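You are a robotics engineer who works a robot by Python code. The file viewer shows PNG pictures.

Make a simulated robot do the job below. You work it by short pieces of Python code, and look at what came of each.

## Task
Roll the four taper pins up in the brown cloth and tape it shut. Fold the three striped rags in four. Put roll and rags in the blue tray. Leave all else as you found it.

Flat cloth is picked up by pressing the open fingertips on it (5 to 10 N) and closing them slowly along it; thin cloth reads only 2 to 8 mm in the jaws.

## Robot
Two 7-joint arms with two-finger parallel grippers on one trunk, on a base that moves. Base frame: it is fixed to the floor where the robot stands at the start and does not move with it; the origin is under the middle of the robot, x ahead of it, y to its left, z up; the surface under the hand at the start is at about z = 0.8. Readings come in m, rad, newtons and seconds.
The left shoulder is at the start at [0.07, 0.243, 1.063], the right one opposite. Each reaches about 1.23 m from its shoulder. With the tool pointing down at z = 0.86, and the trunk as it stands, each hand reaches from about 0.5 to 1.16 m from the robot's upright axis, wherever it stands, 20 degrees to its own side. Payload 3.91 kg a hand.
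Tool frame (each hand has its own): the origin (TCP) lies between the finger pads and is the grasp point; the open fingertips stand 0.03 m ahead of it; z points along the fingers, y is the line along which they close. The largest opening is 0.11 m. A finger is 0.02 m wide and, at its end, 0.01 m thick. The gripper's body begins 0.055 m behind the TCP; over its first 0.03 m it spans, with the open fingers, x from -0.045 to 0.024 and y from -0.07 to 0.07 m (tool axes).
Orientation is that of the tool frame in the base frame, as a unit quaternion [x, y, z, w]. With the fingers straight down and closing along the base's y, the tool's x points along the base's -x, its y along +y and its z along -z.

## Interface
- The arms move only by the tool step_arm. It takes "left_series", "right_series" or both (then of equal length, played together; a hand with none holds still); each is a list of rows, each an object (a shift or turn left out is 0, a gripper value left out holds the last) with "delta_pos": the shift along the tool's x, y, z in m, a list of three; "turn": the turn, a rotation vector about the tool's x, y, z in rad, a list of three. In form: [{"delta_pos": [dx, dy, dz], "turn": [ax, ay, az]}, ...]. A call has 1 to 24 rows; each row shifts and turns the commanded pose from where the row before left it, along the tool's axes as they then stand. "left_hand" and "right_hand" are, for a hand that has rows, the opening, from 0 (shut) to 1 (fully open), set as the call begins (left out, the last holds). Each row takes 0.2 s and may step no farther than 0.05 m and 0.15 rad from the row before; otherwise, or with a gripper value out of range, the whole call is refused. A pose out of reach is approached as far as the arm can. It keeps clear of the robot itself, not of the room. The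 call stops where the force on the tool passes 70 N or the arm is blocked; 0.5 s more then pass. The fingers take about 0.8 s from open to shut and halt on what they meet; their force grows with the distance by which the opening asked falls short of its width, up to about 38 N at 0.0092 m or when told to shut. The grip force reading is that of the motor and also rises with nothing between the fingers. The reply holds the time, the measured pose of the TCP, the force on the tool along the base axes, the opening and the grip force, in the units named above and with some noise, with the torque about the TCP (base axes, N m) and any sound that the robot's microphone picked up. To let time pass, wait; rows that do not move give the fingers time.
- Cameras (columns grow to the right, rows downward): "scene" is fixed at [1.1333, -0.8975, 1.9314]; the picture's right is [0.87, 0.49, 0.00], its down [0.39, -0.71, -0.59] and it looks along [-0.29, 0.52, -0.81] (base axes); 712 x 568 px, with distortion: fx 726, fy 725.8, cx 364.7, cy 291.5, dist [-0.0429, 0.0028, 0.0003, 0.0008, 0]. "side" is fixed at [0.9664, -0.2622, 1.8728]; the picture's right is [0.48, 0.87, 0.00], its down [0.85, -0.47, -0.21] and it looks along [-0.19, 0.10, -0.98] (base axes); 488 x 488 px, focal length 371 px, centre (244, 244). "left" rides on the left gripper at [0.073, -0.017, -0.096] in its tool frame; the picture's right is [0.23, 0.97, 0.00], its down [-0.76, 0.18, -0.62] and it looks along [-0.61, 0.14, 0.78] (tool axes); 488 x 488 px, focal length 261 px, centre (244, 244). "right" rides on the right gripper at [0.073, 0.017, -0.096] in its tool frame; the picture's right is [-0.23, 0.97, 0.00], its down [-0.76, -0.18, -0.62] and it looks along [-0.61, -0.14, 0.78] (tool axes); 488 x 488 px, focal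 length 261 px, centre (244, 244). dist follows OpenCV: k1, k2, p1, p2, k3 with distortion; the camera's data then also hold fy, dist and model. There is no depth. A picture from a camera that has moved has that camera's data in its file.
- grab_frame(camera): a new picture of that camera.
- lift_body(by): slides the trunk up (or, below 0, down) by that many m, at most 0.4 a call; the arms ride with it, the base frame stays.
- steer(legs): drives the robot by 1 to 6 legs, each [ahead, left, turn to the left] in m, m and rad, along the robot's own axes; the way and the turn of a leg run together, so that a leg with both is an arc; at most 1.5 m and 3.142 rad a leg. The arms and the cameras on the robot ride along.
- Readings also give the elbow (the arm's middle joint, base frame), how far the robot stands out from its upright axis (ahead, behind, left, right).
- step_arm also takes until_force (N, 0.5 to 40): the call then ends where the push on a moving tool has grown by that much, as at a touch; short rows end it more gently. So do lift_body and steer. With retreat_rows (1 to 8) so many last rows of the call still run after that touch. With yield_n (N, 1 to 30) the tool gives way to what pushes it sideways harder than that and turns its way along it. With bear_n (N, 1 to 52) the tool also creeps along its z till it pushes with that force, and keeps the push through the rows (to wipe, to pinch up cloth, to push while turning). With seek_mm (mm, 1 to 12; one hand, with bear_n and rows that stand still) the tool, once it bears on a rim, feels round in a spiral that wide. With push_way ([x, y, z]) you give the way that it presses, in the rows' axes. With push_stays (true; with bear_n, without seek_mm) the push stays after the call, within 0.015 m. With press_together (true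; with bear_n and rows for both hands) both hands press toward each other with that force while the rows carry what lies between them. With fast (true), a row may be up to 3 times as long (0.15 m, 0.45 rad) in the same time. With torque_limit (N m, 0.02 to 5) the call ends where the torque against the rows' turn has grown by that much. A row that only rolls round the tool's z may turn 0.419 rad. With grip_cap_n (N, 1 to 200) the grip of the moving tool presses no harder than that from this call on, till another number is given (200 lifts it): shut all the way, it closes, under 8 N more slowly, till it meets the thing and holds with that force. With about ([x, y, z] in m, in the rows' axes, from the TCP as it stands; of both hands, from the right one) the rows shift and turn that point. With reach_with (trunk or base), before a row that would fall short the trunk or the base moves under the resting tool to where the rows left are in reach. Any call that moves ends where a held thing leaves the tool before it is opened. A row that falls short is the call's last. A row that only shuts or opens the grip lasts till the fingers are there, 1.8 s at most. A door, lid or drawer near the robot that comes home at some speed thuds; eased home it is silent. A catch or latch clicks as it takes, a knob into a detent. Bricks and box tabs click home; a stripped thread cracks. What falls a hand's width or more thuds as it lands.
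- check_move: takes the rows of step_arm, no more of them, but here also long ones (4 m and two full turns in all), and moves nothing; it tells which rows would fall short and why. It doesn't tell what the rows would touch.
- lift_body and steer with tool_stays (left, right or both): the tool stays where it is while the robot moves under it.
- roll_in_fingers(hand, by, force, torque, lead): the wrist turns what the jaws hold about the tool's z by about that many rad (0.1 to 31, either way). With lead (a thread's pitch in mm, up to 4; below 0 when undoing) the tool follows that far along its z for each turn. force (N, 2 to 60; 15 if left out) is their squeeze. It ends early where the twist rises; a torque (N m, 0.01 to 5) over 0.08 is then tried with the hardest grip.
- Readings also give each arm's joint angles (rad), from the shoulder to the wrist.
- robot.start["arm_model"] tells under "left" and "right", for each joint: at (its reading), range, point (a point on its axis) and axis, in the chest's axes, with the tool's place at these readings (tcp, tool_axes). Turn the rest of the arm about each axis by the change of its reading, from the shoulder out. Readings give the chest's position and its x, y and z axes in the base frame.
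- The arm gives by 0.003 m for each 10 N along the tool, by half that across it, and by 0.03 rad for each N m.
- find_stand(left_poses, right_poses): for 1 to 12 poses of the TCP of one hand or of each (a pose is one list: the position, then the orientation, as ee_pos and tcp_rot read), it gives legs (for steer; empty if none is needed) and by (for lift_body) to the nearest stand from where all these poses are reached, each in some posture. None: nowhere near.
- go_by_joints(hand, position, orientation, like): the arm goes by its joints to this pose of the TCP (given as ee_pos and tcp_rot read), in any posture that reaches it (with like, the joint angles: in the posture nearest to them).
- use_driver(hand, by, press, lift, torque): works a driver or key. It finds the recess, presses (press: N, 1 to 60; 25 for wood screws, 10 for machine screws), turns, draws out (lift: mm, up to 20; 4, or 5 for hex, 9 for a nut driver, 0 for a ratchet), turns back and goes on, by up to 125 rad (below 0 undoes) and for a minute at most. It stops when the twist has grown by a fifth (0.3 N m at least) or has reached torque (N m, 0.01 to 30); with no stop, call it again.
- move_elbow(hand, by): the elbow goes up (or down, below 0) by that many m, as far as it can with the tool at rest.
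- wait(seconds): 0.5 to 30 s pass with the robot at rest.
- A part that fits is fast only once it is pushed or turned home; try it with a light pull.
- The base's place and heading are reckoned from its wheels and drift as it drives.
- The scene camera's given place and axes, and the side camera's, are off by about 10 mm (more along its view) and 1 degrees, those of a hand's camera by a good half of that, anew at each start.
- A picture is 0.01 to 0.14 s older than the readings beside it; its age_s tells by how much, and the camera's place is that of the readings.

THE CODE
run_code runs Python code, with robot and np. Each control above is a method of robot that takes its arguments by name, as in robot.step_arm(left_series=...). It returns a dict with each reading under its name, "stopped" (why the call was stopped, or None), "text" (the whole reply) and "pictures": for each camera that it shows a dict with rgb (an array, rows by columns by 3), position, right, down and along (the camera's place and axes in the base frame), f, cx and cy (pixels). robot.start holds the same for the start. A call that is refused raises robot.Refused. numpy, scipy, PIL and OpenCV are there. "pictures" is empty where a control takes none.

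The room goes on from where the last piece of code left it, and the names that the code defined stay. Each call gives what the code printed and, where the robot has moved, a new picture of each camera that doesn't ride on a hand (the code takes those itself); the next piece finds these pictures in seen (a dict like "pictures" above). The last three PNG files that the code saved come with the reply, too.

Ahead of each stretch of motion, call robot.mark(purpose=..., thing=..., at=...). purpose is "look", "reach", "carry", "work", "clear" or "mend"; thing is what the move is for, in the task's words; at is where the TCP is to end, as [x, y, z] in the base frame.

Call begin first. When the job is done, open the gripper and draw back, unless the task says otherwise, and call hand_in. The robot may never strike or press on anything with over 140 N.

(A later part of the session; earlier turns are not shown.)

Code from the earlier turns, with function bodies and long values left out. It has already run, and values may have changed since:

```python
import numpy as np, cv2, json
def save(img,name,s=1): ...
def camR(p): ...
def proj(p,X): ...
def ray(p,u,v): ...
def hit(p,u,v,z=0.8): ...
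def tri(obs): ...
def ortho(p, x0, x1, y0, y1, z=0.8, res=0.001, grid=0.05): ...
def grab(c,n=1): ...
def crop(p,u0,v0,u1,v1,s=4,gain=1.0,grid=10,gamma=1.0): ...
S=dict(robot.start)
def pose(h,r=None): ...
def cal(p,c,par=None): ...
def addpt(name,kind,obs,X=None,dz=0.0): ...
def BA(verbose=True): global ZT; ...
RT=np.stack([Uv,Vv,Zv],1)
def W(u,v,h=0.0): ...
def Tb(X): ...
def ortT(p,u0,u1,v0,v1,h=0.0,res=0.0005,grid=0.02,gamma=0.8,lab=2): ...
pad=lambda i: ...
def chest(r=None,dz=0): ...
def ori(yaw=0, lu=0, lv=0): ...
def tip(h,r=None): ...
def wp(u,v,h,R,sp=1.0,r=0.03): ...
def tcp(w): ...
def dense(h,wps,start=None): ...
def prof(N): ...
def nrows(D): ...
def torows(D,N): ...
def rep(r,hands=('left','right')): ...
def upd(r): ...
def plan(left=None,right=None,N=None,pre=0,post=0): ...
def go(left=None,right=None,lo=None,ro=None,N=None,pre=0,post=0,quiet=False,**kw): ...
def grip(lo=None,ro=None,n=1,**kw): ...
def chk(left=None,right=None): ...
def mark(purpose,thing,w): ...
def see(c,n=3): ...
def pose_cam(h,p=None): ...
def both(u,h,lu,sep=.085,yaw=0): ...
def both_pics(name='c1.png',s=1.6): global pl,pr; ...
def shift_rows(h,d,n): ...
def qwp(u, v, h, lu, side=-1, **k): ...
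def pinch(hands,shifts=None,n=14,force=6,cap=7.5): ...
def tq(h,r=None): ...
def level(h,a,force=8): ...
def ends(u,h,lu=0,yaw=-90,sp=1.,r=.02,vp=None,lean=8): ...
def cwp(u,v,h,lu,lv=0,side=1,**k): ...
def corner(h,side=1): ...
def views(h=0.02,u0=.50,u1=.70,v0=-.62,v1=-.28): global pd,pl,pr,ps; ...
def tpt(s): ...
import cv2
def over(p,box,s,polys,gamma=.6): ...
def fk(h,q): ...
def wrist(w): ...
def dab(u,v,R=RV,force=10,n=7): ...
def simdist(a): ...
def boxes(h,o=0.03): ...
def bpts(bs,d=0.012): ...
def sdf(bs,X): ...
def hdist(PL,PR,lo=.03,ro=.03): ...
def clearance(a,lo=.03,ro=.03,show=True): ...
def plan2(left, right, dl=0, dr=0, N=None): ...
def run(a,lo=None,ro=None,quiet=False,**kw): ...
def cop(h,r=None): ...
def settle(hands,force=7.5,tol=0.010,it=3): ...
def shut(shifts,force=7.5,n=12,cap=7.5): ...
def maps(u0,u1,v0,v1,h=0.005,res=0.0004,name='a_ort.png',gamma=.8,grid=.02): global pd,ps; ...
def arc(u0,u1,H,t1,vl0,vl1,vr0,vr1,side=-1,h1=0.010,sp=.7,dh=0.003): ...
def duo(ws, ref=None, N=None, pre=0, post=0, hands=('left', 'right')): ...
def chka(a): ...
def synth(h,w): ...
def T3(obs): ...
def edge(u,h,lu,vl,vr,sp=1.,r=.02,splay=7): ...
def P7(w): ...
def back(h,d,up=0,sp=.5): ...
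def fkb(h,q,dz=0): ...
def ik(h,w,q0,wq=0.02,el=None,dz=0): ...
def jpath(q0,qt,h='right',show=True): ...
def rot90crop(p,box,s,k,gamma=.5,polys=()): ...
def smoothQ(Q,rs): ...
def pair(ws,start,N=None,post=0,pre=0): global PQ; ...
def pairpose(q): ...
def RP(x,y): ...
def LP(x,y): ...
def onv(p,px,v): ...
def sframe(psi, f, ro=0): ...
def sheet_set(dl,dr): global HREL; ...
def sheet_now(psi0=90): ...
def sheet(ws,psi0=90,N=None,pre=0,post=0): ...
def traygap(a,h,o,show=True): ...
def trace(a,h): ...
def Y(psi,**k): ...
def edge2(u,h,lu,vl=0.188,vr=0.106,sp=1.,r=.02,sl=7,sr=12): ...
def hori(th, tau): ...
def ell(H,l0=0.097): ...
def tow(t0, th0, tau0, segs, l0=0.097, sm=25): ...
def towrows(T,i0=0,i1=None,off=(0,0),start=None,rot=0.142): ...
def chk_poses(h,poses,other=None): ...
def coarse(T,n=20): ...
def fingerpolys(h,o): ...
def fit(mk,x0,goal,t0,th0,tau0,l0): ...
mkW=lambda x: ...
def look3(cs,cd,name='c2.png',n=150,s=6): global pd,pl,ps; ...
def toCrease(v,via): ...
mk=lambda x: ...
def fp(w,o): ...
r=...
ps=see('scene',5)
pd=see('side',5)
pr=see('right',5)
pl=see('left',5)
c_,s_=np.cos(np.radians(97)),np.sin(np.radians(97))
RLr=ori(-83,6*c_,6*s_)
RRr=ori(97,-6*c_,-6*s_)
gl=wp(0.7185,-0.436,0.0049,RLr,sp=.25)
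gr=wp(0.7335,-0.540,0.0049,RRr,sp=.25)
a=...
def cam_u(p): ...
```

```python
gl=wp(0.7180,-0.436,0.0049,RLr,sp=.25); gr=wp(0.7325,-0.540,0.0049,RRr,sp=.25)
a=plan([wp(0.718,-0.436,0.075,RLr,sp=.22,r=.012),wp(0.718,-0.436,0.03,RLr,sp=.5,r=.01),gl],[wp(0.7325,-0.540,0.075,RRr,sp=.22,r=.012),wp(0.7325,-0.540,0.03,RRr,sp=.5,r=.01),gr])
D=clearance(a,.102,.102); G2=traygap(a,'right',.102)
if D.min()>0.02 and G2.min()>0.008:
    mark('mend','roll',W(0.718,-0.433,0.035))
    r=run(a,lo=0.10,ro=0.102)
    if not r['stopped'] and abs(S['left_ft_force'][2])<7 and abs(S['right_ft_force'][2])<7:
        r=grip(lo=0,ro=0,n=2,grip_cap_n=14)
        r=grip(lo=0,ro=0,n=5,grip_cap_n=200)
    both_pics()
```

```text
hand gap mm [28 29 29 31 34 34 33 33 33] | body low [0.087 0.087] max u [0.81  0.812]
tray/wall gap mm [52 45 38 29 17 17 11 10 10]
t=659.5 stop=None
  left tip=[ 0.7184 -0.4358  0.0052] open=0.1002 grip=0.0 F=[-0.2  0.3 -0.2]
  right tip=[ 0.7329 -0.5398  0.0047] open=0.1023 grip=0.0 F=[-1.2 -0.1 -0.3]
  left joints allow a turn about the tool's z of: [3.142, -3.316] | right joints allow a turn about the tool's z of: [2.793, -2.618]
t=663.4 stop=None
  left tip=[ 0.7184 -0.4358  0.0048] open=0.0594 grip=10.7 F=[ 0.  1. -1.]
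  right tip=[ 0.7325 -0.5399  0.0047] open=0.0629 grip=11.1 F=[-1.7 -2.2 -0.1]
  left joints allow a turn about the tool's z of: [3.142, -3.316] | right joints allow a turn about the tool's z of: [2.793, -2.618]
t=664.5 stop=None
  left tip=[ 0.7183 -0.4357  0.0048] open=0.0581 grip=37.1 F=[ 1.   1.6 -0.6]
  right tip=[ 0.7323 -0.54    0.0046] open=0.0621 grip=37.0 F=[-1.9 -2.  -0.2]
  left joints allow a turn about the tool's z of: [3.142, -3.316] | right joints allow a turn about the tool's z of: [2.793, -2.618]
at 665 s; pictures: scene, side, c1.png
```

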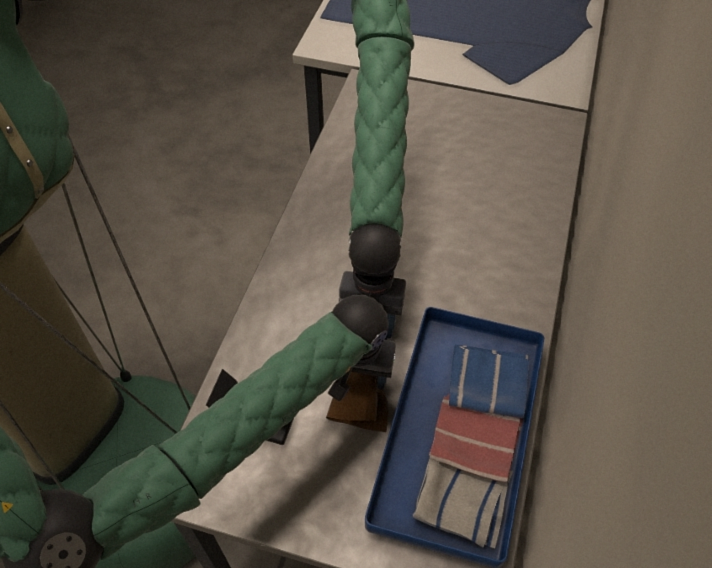

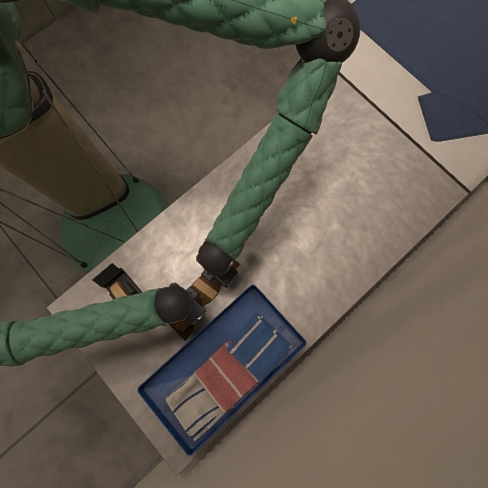

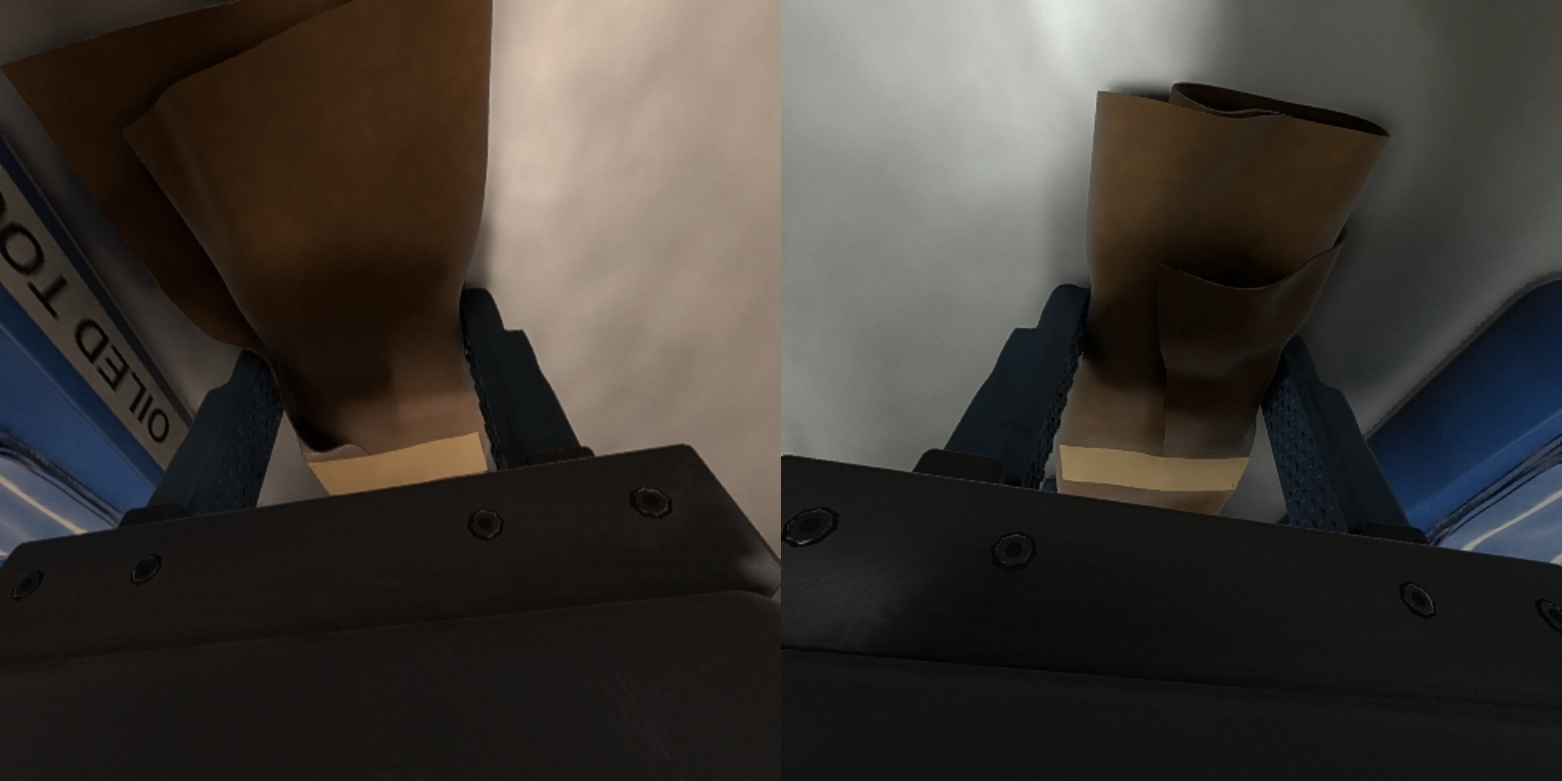

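```python
a=duo([dict(h=0.0165,u=0.727,psi=-3,sp=.15,r=.003),dict(u=0.732,psi=-7,sp=.15)]); D=clearance(a,.058,.062); G2=traygap(a,'right',.062)
log=[]
def rd(): log.append([S['time'],S['left_opening']*1e3,S['right_opening']*1e3,S['left_finger_force'],S['right_finger_force'],*(RT.T@np.array(S['left_ft_force'])),*(RT.T@np.array(S['right_ft_force']))])
if D.min()>0.02 and G2.min()>0.01:
    mark('mend','roll',W(0.732,-0.433,0.046))
    rd(); r=run(a); rd()
    for i in range(4):
        if r['stopped']: break
        r=upd(robot.wait(seconds=0.7)); rd()
    print(np.array(log).round(1)); print(r['stopped'])
    both_pics()
```

```text
hand gap mm [34 34 34 34 34] | body low [0.089 0.089] max u [0.802 0.806]
tray/wall gap mm [30 31 31 31 31]
t=666.0 stop=None
  left tip=[ 0.7316 -0.4354  0.0157] open=0.0578 grip=36.7 F=[ 0.5  1.  -2.8]
  right tip=[ 0.7326 -0.5405  0.0165] open=0.0621 grip=36.2 F=[-1.5 -0.5 -4.6]
  left joints allow a turn about the tool's z of: [2.967, -3.491] | right joints allow a turn about the tool's z of: [2.618, -2.793]
[[664.5  58.1  62.1  37.1  37.    1.    1.6  -0.6  -1.9  -2.   -0.2]
 [666.   57.8  62.1  36.7  36.2   0.5   1.   -2.8  -1.5  -0.5  -4.6]
 [666.8  58.1  62.1  37.5  36.1   0.6   1.1  -2.6  -2.   -0.3  -4.9]
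 [667.5  57.8  62.1  37.2  35.6   0.7   1.   -2.3  -1.8  -0.1  -4.8]
 [668.2  18.6  34.    2.    4.   -2.6   1.5   6.3  -2.   -0.1   9.9]
 [669.   11.1  18.4  37.5  35.9  -0.9   0.9   4.   -3.    0.1   7.6]]
None
at 669 s; pictures: scene, side, c1.png
```

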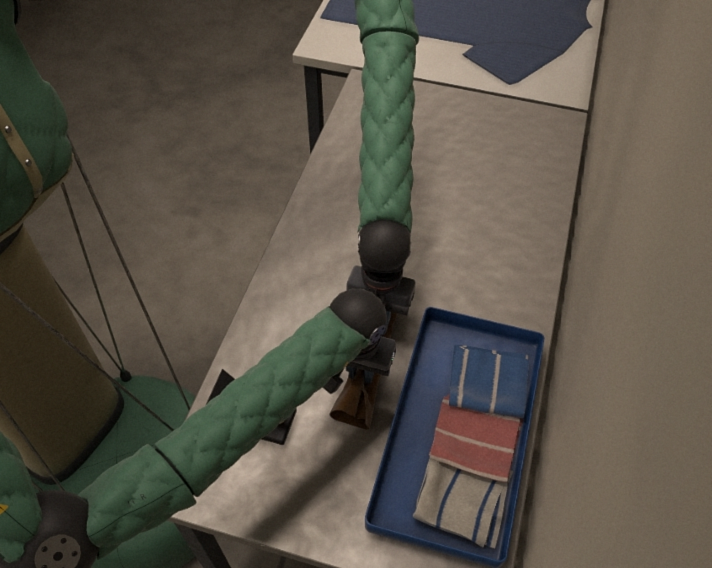

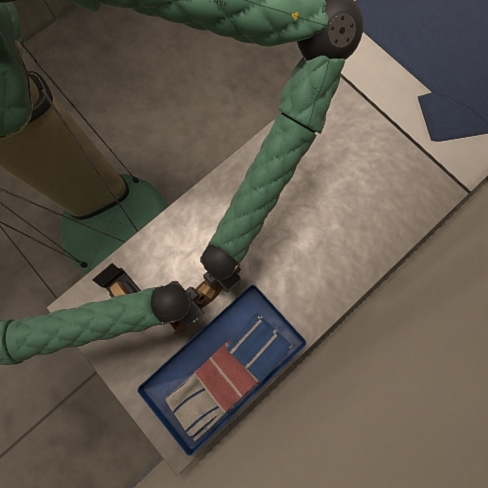

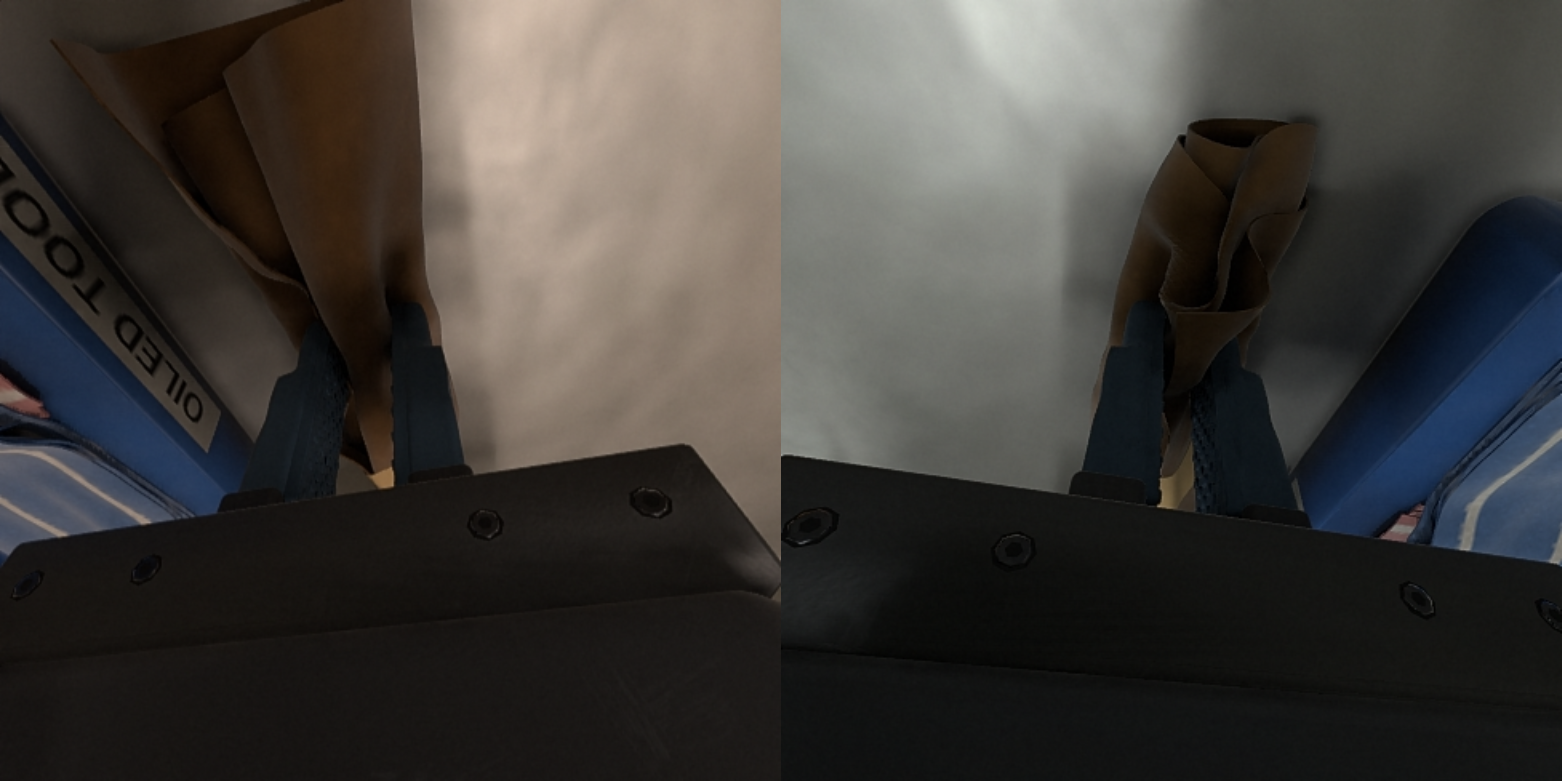

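```python
ps=see('scene',5); pd=see('side',5); pr=see('right',5); pl=see('left',5)
save(np.hstack([crop(ps,320,330,420,440,s=8,gamma=.5),crop(pd,160,245,260,355,s=8,gamma=.6)]),'c2.png')
save(np.hstack([crop(pr,60,0,340,330,s=3,gamma=.45),crop(pl,160,50,400,330,s=3,gamma=.45)[:840].repeat(1,0) if False else cv2.resize(crop(pl,160,50,400,330,s=3,gamma=.45),(849,990))]),'c1.png')
print(tip('left'),tip('right'),S['left_opening'],S['right_opening'])
```

```text
[ 0.73131048 -0.43587416  0.0187953 ] [ 0.73294656 -0.54027921  0.0215974 ] 0.0111 0.0184
at 669 s; pictures: c2.png, c1.png
```

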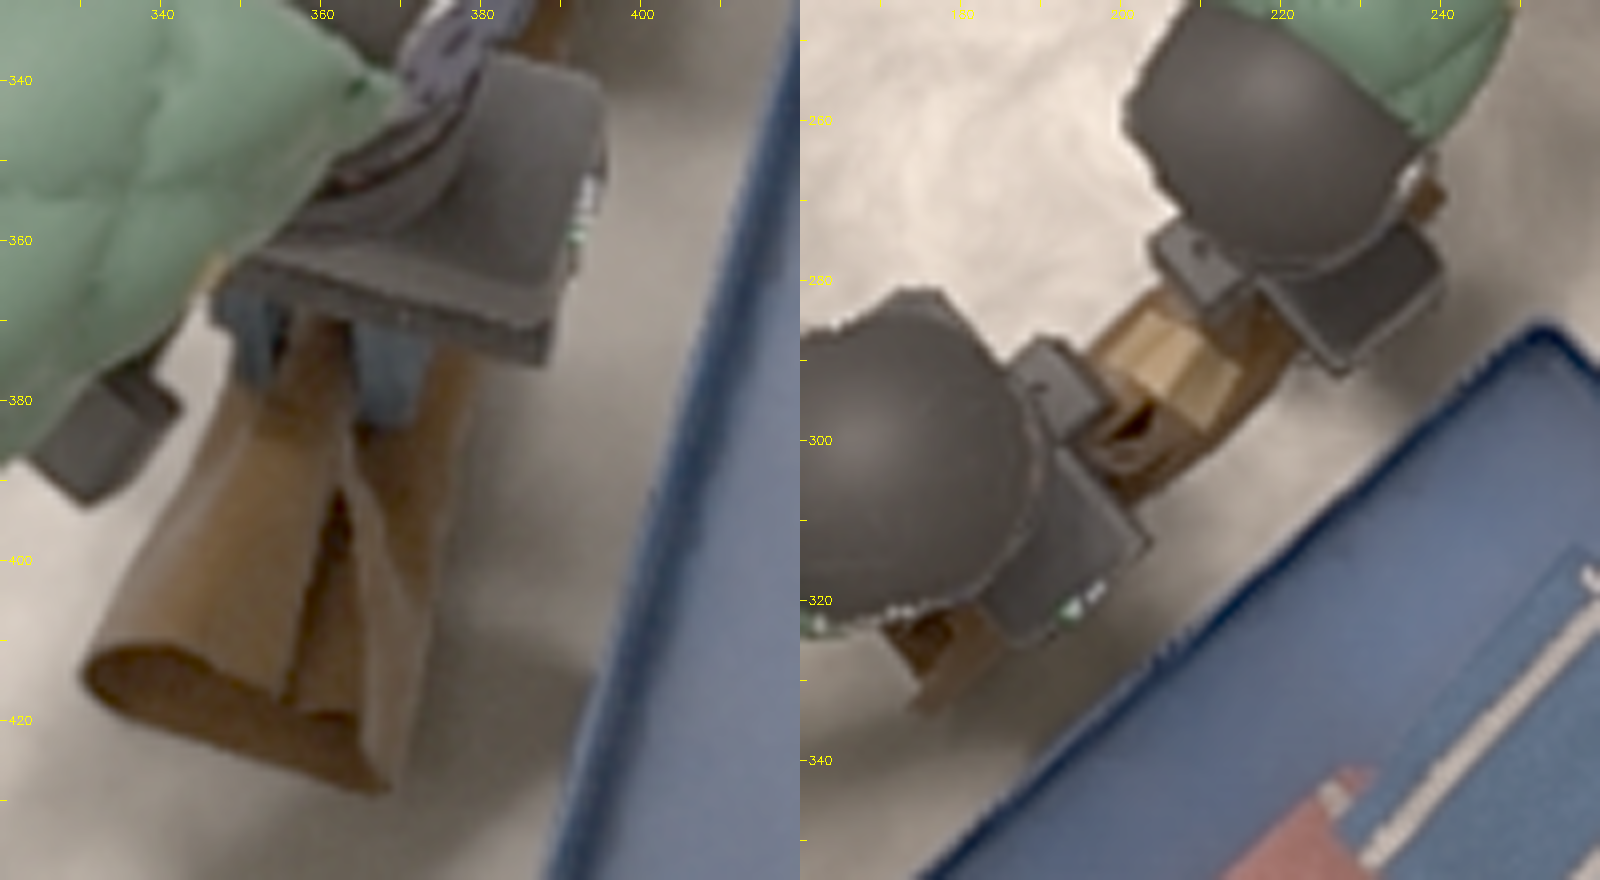

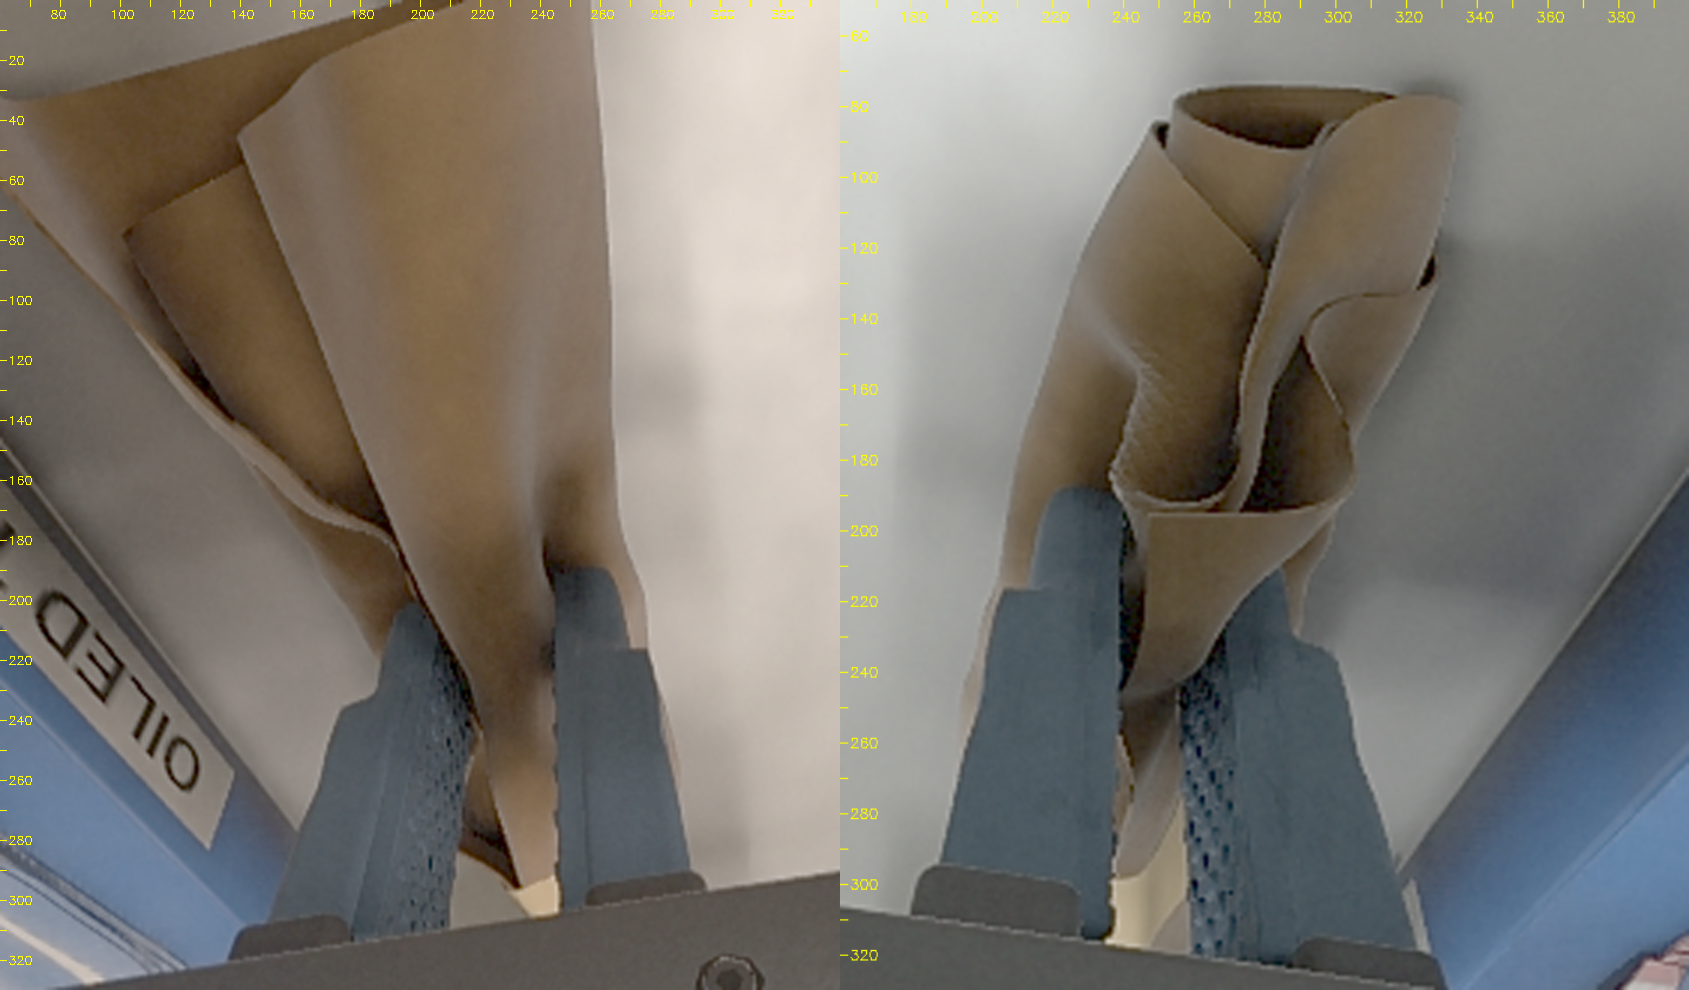

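```python
log=[]; rd()
m=(tip('left')+tip('right'))/2
a=duo([dict(h=0.042,sp=.12)],post=2); D=clearance(a,.011,.018,show=False)
mark('mend','roll',W(0.732,-0.433,0.072))
r=run(a); rd()
if not r['stopped']:
    for i in range(2):
        r=upd(robot.wait(seconds=0.7)); rd()
print(np.array(log).round(1)); print(r['stopped'])
ps=see('scene'); pd=see('side'); both_pics()
save(np.hstack([crop(ps,320,330,420,440,s=8,gamma=.5),crop(pd,160,245,260,355,s=8,gamma=.6)]),'c2.png')
```

```text
t=670.7 stop=None
  left tip=[ 0.7318 -0.4359  0.0376] open=0.0108 grip=37.3 F=[-0.2 -0.8 -3.6]
  right tip=[ 0.7331 -0.5407  0.039 ] open=0.0181 grip=36.1 F=[-1.   1.3 -4.2]
  left joints allow a turn about the tool's z of: [2.967, -3.491] | right joints allow a turn about the tool's z of: [2.618, -2.793]
[[669.   11.1  18.4  37.5  35.9  -0.9   0.9   4.   -3.    0.1   7.6]
 [670.7  10.8  18.1  37.3  36.1  -0.2  -0.8  -3.6  -1.    1.3  -4.2]
 [671.5  10.8  18.1  37.9  35.2  -0.4  -0.9  -3.4  -1.3   1.   -4. ]
 [672.2  10.8  18.1  37.4  35.1  -0.5  -0.2  -3.6  -0.6   1.1  -4.2]]
None
at 672 s; pictures: scene, side, c1.png, c2.png
```

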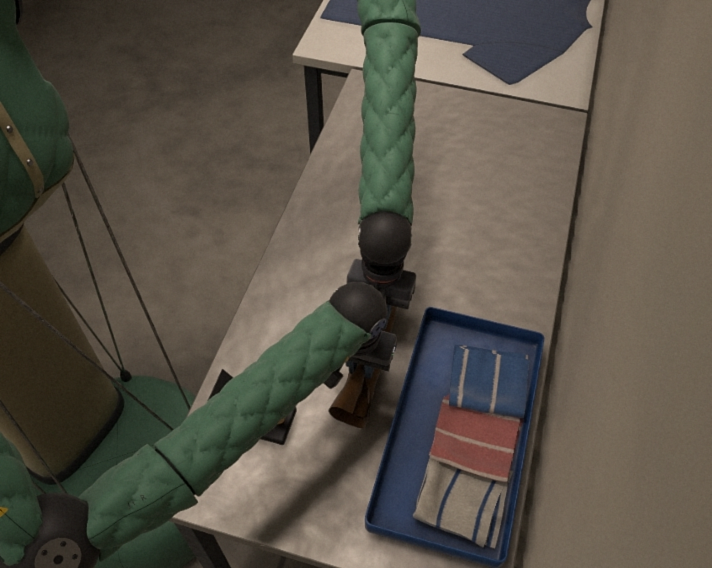

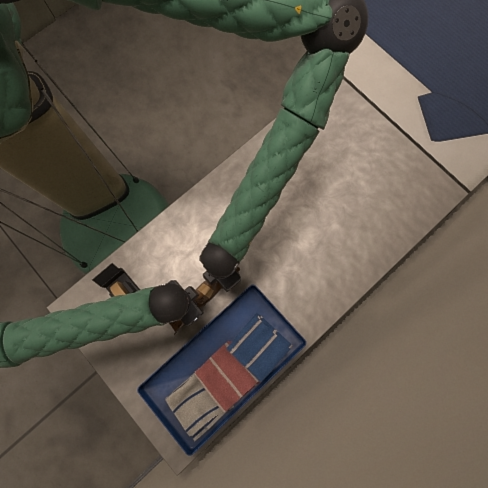

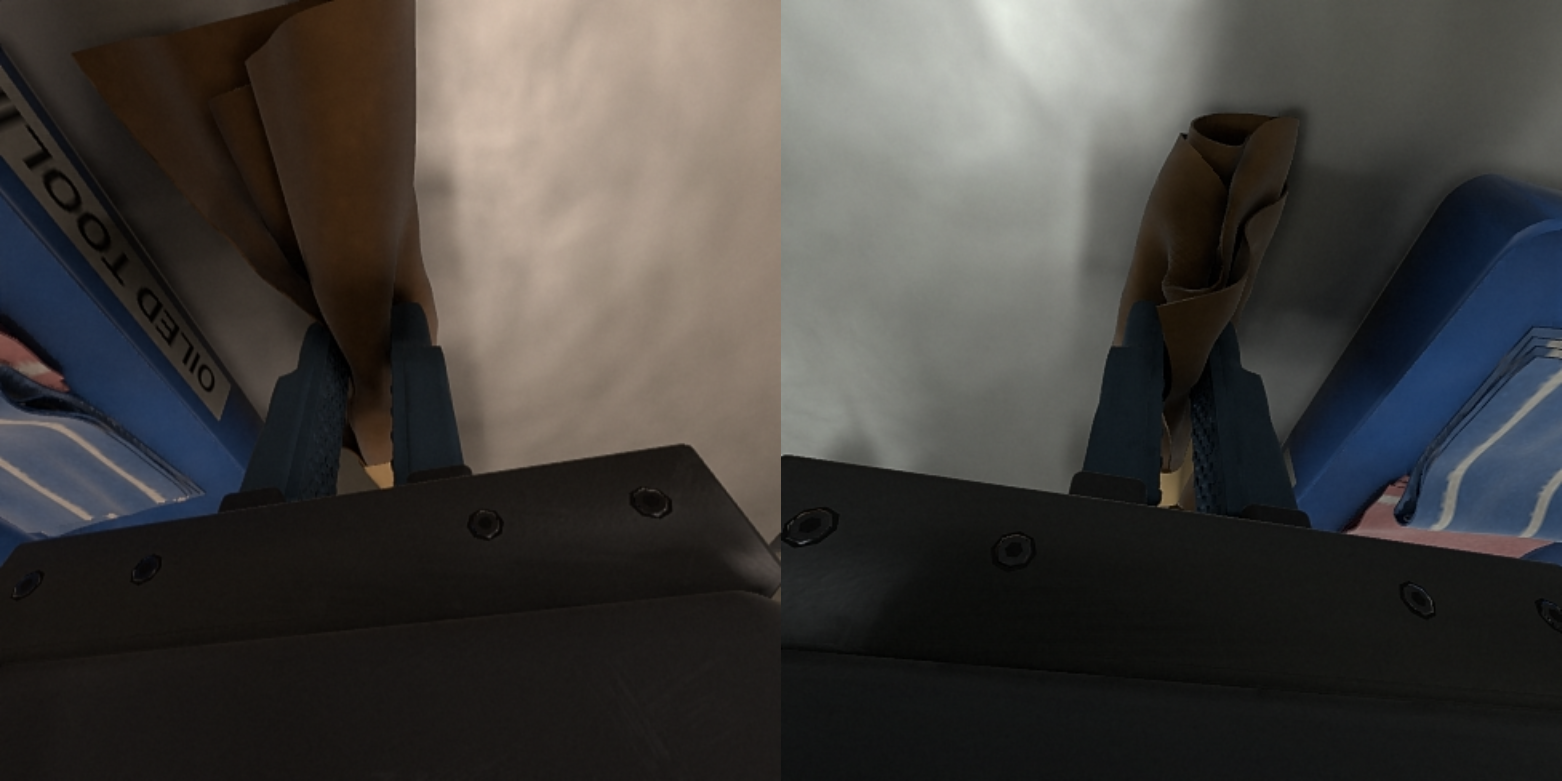

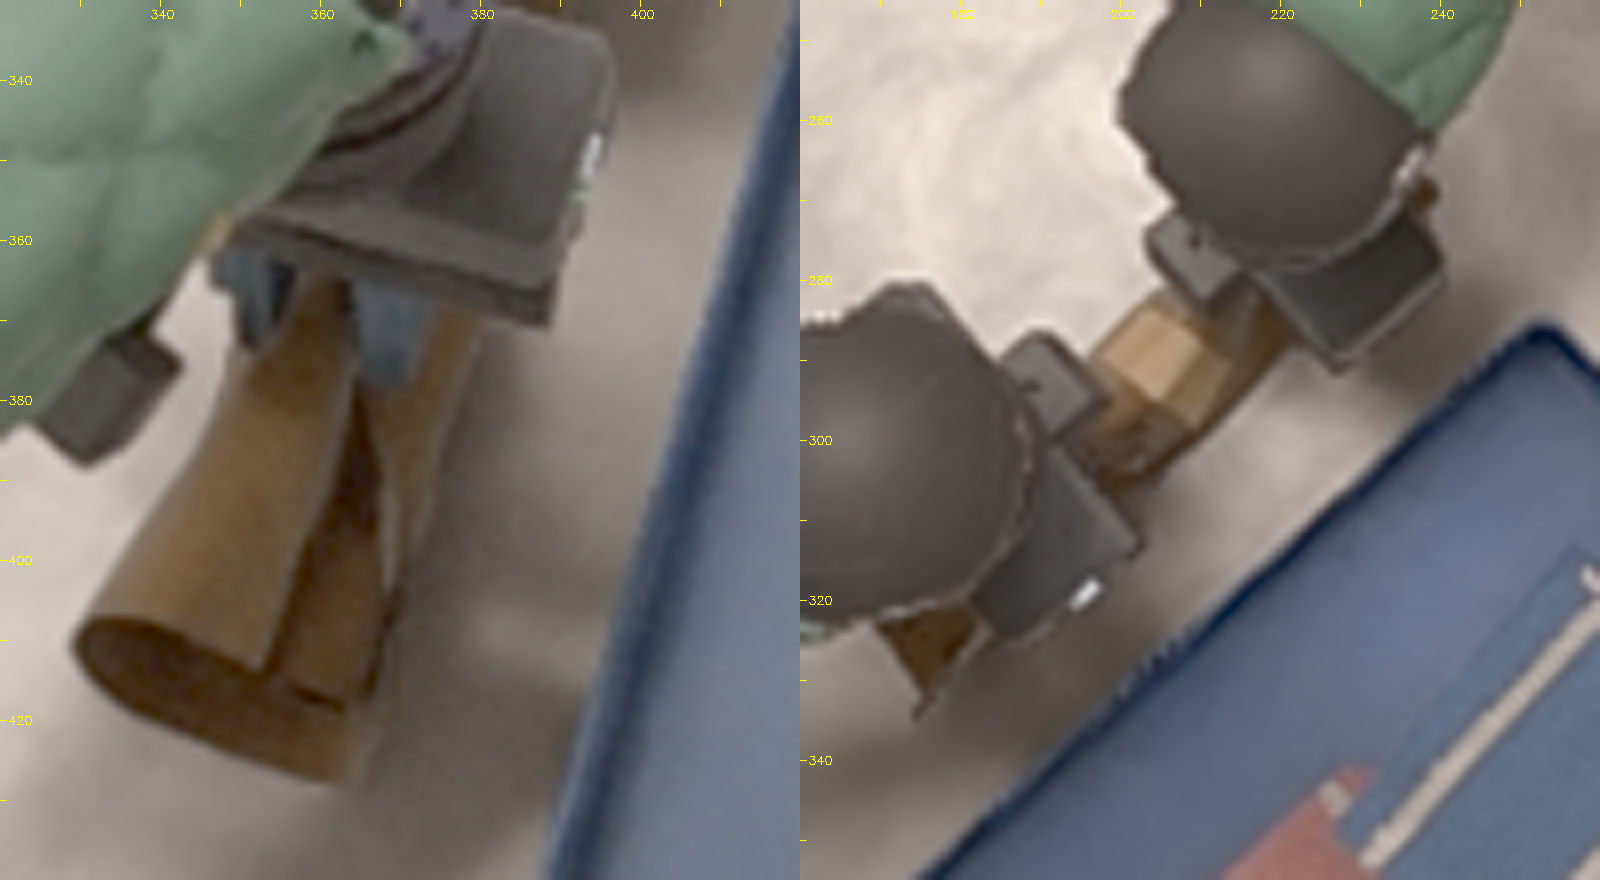

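```python
a=duo([dict(u=0.742,v=-0.495,h=0.093,sp=.55,r=.02),dict(u=0.851,v=-0.56,h=0.093,sp=.6,r=.015),dict(h=0.040,sp=.4)])
ok=chka(a); D=clearance(a,.011,.018); G1=traygap(a,'left',.011); G2=traygap(a,'right',.018); print(trace(a,'right').round(3))
if ok and D.min()>0.02 and min(G1.min(),G2.min())>0.008:
    mark('carry','roll',W(0.851,-0.505,0.06))
    r=run(a)
    ps=see('scene'); pd=see('side'); both_pics()
```

```text
11 rows: every row is in reach
hand gap mm [34 34 34 34 34 34 34 34 34 34 34] | body low [0.121 0.122] max u [0.92  0.922]
tray/wall gap mm [62 63 64 52 46 46 46 39 25 18 18]
tray/wall gap mm [57 60 61 51 48 48 48 39 25 16 16]
[[ 0.735 -0.542  0.051]
 [ 0.739 -0.545  0.074]
 [ 0.751 -0.553  0.092]
 [ 0.773 -0.566  0.094]
 [ 0.795 -0.579  0.094]
 [ 0.817 -0.592  0.094]
 [ 0.838 -0.605  0.094]
 [ 0.851 -0.612  0.082]
 [ 0.852 -0.612  0.065]
 [ 0.852 -0.612  0.048]
 [ 0.852 -0.612  0.041]]
t=674.9 stop=None
  left tip=[ 0.8505 -0.5084  0.0404] open=0.0108 grip=37.7 F=[-0.8  1.8 -3.5]
  right tip=[ 0.8518 -0.6135  0.0413] open=0.0181 grip=35.3 F=[-1.1 -1.  -2.9]
  left joints allow a turn about the tool's z of: [2.618, -3.491] | right joints allow a turn about the tool's z of: [3.316, -2.443]
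at 675 s; pictures: scene, side, c1.png
```

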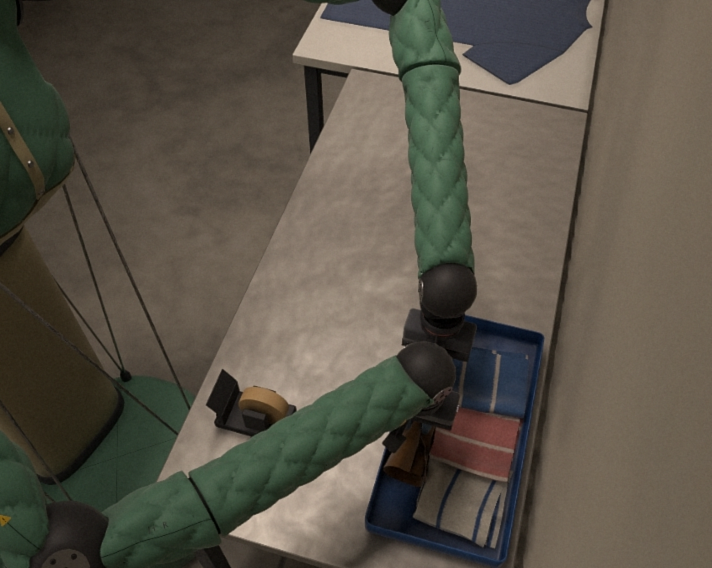

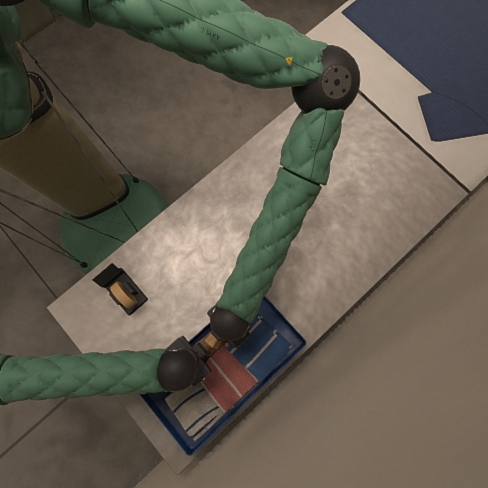

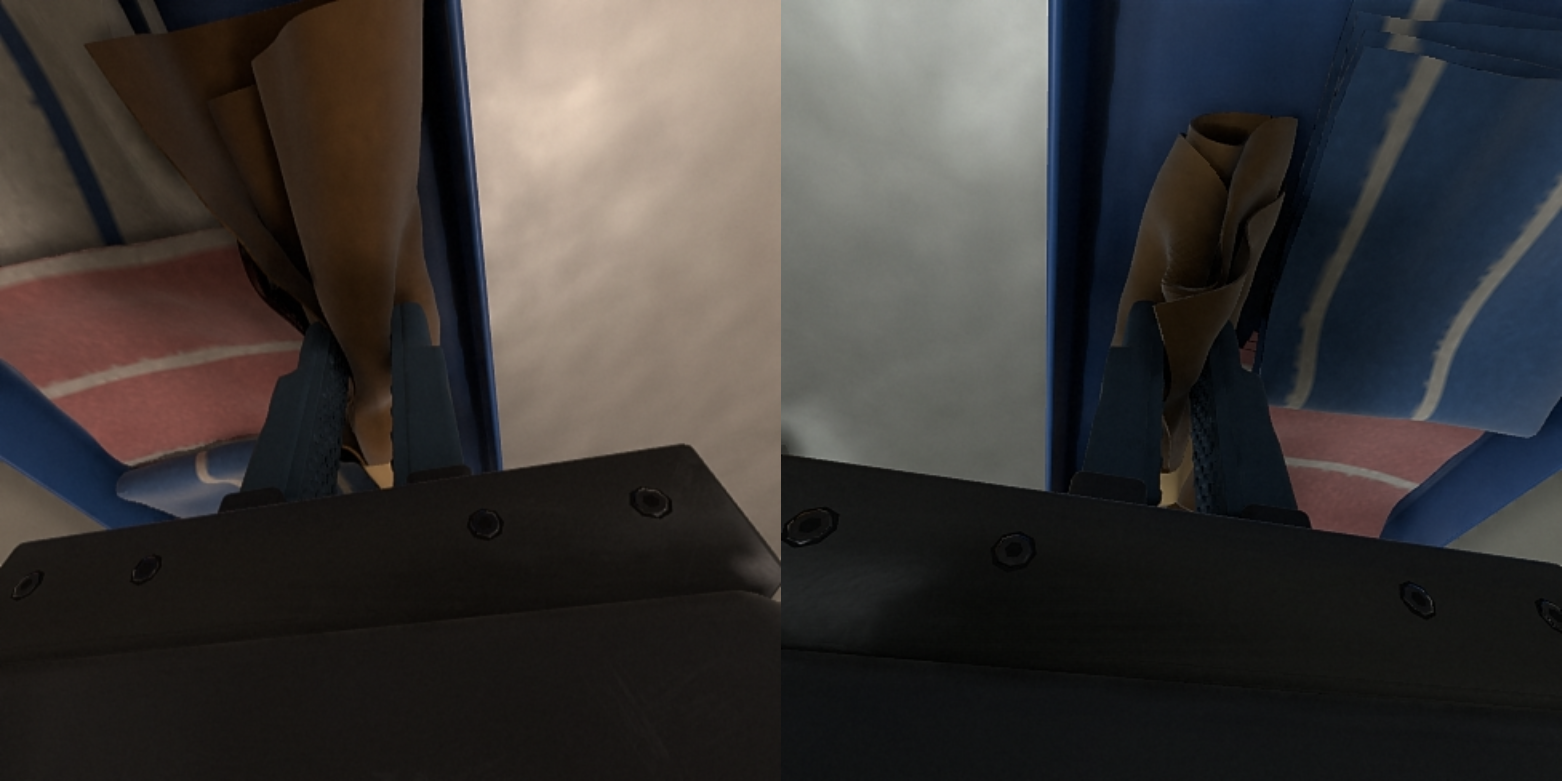

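```python
a=duo([dict(h=0.029,sp=.1)],post=2)
r=run(a)
print(S.get('left_mean force'),S.get('right_mean force'))
```

```text
t=676.6 stop=None
  left tip=[ 0.8501 -0.5081  0.0289] open=0.0108 grip=37.1 F=[-1.3  2.  -1.5]
  right tip=[ 0.8512 -0.6131  0.0298] open=0.0178 grip=35.3 F=[-0.6 -1.5 -0.7]
  left joints allow a turn about the tool's z of: [2.618, -3.491] | right joints allow a turn about the tool's z of: [3.316, -2.443]
[-1.39, 1.86, -0.62] [-0.34, -1.77, -1.58]
at 677 s; pictures: scene, side
```

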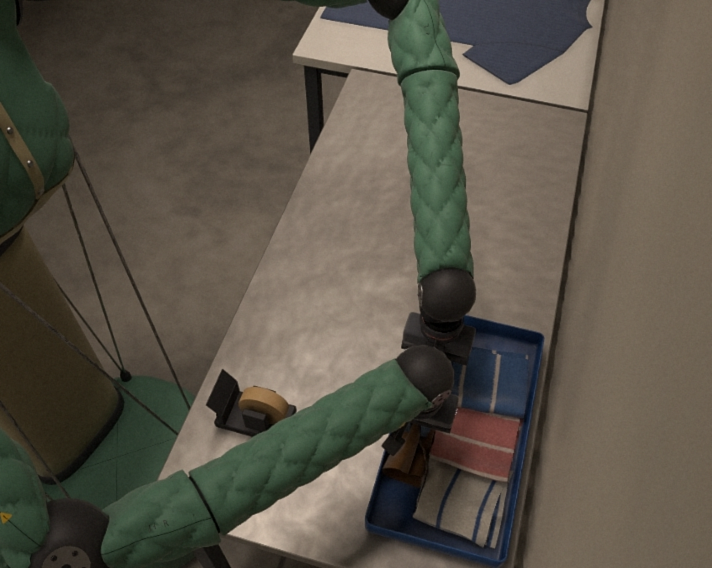

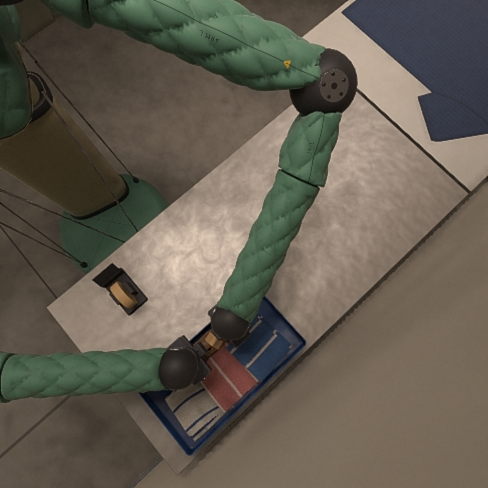

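```python
import inspect
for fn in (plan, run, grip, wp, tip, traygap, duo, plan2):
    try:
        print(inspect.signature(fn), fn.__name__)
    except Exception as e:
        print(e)
print(tip('left'), tip('right'))
m = maps(0.79,1.05,-0.82,-0.36,h=0.012,res=0.0005)
```

```text
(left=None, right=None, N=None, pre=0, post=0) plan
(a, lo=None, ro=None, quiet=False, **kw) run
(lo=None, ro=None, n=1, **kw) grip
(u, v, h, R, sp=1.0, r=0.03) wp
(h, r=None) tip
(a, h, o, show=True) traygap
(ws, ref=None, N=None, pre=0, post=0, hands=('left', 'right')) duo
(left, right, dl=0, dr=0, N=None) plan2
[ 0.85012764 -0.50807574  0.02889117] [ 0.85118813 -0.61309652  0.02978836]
at 677 s; pictures: a_ort.png
```

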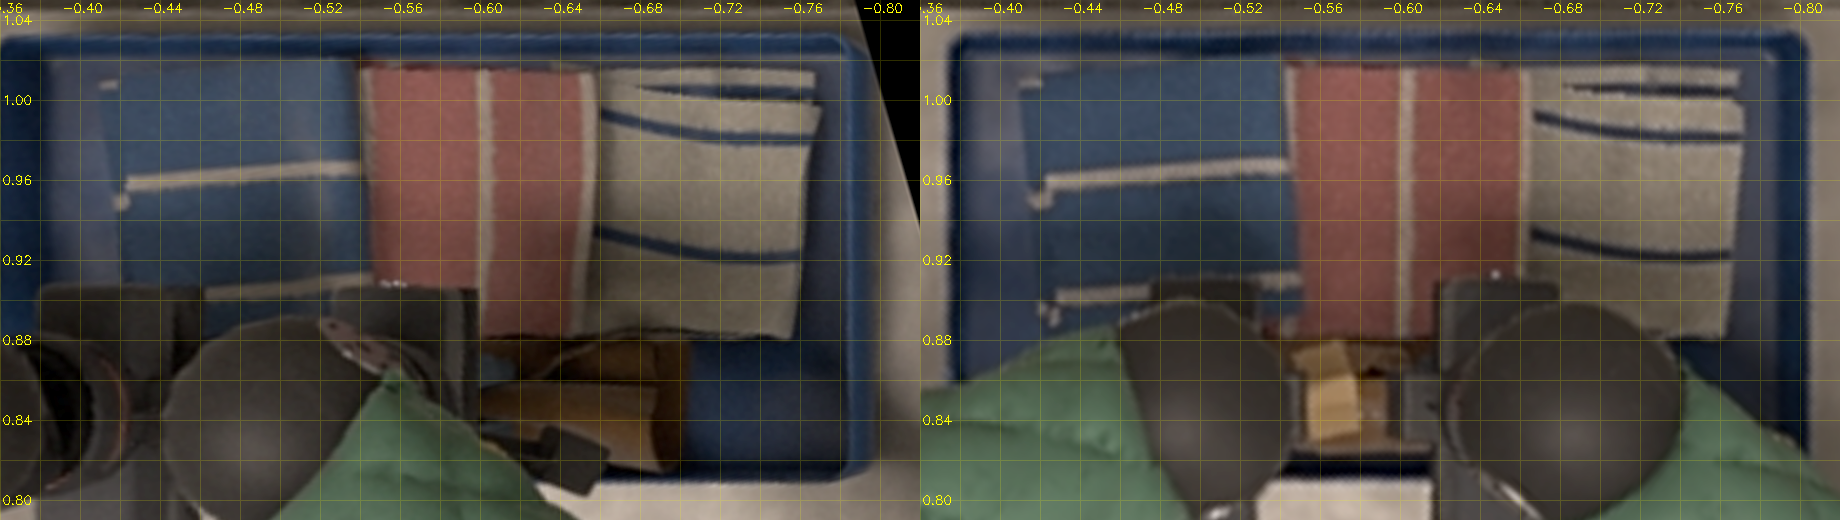

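```python
both_pics()
```

```text
at 677 s; pictures: c1.png
```

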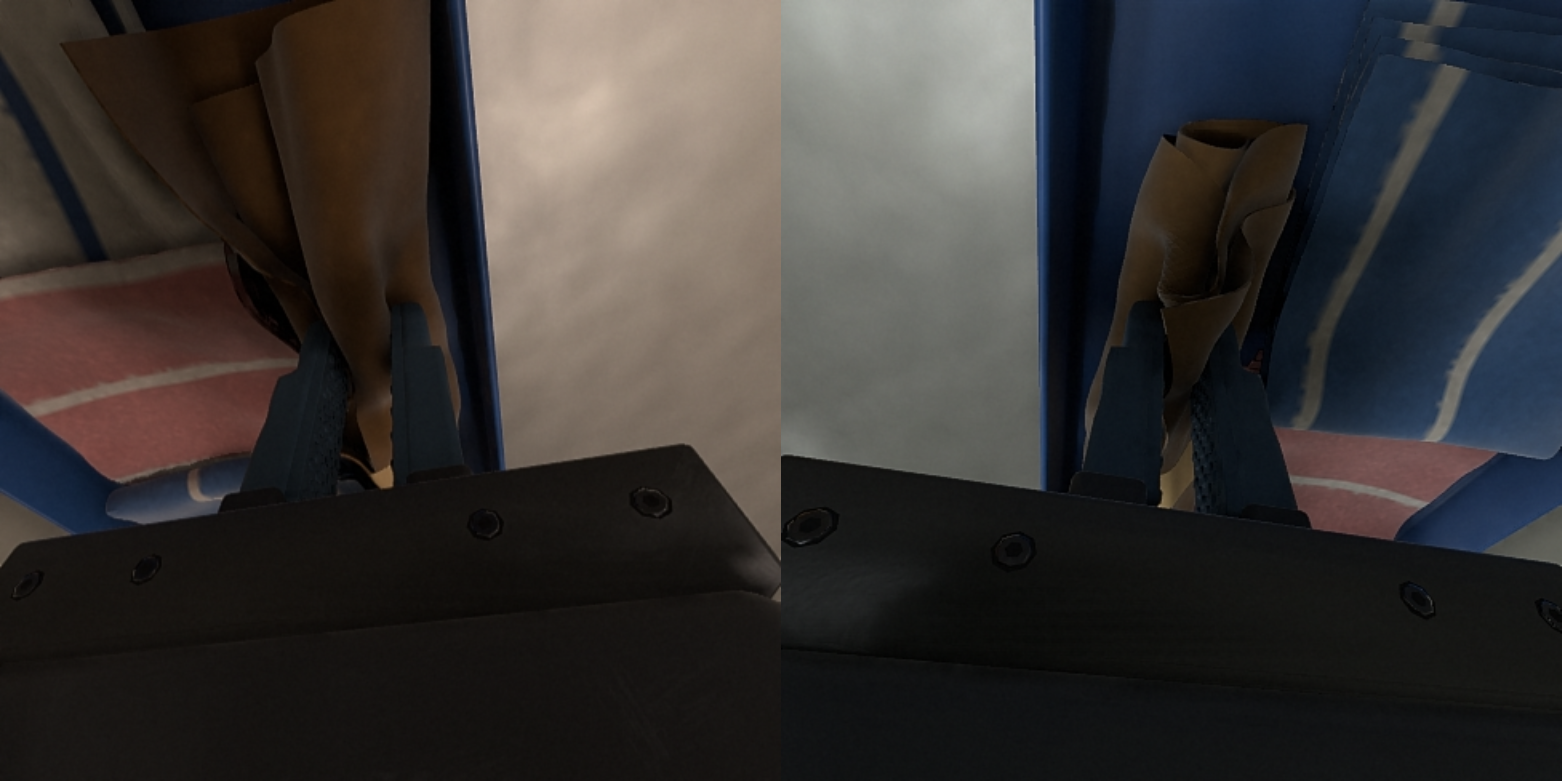

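```python
f0={h:np.array(S[h+'_force']) if h+'_force' in S else None for h in ('left','right')}
print([k for k in S.keys()])
mark('carry','roll',W(0.851,-0.56,0.055))
a=duo([dict(h=0.0243,sp=.1)],N=3,post=2)
r=run(a,until_force=3)
print(tip('left'),tip('right'))
```

```text
['stopped', 'text', 'time', 'left_ee_pos', 'left_tcp_rot', 'left_ft_force', 'left_ft_torque', 'left_opening', 'left_finger_force', 'left_joint angles', 'left_elbow', 'right_ee_pos', 'right_tcp_rot', 'right_ft_force', 'right_ft_torque', 'right_opening', 'right_finger_force', 'right_joint angles', 'right_elbow', 'trunk travel left (down, up)', 'robot x, y, heading', 'stands out', 'chest position', 'chest axes', 'pictures', 'arm_model', "left joints allow a turn about the tool's z of", "right joints allow a turn about the tool's z of", 'left_mean force', 'right_mean force', 'stopped in row 4 (left hand)', 'stopped in row 11 (left hand)']
t=677.8 stop=stopped in row 4 (right hand): the force on the tool changed by as much as was asked; the commanded pose now lies on the row's line, as far along as the tool got
  left tip=[ 0.8506 -0.5078  0.0268] open=0.0108 grip=37.1 F=[-0.9 -0.4 -0.9]
  right tip=[ 0.8519 -0.6128  0.0281] open=0.0178 grip=35.3 F=[-0.6  1.2 -0.9]
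  left joints allow a turn about the tool's z of: [2.618, -3.491] | right joints allow a turn about the tool's z of: [3.316, -2.443] | stopped in row 4 (right hand): the force on the tool changed by as much as was asked; the commanded pose now lies on the row's line, as far along as the tool got
[ 0.85060685 -0.50777514  0.02679117] [ 0.8518718  -0.61275685  0.02809746]
at 678 s; pictures: scene, side
```

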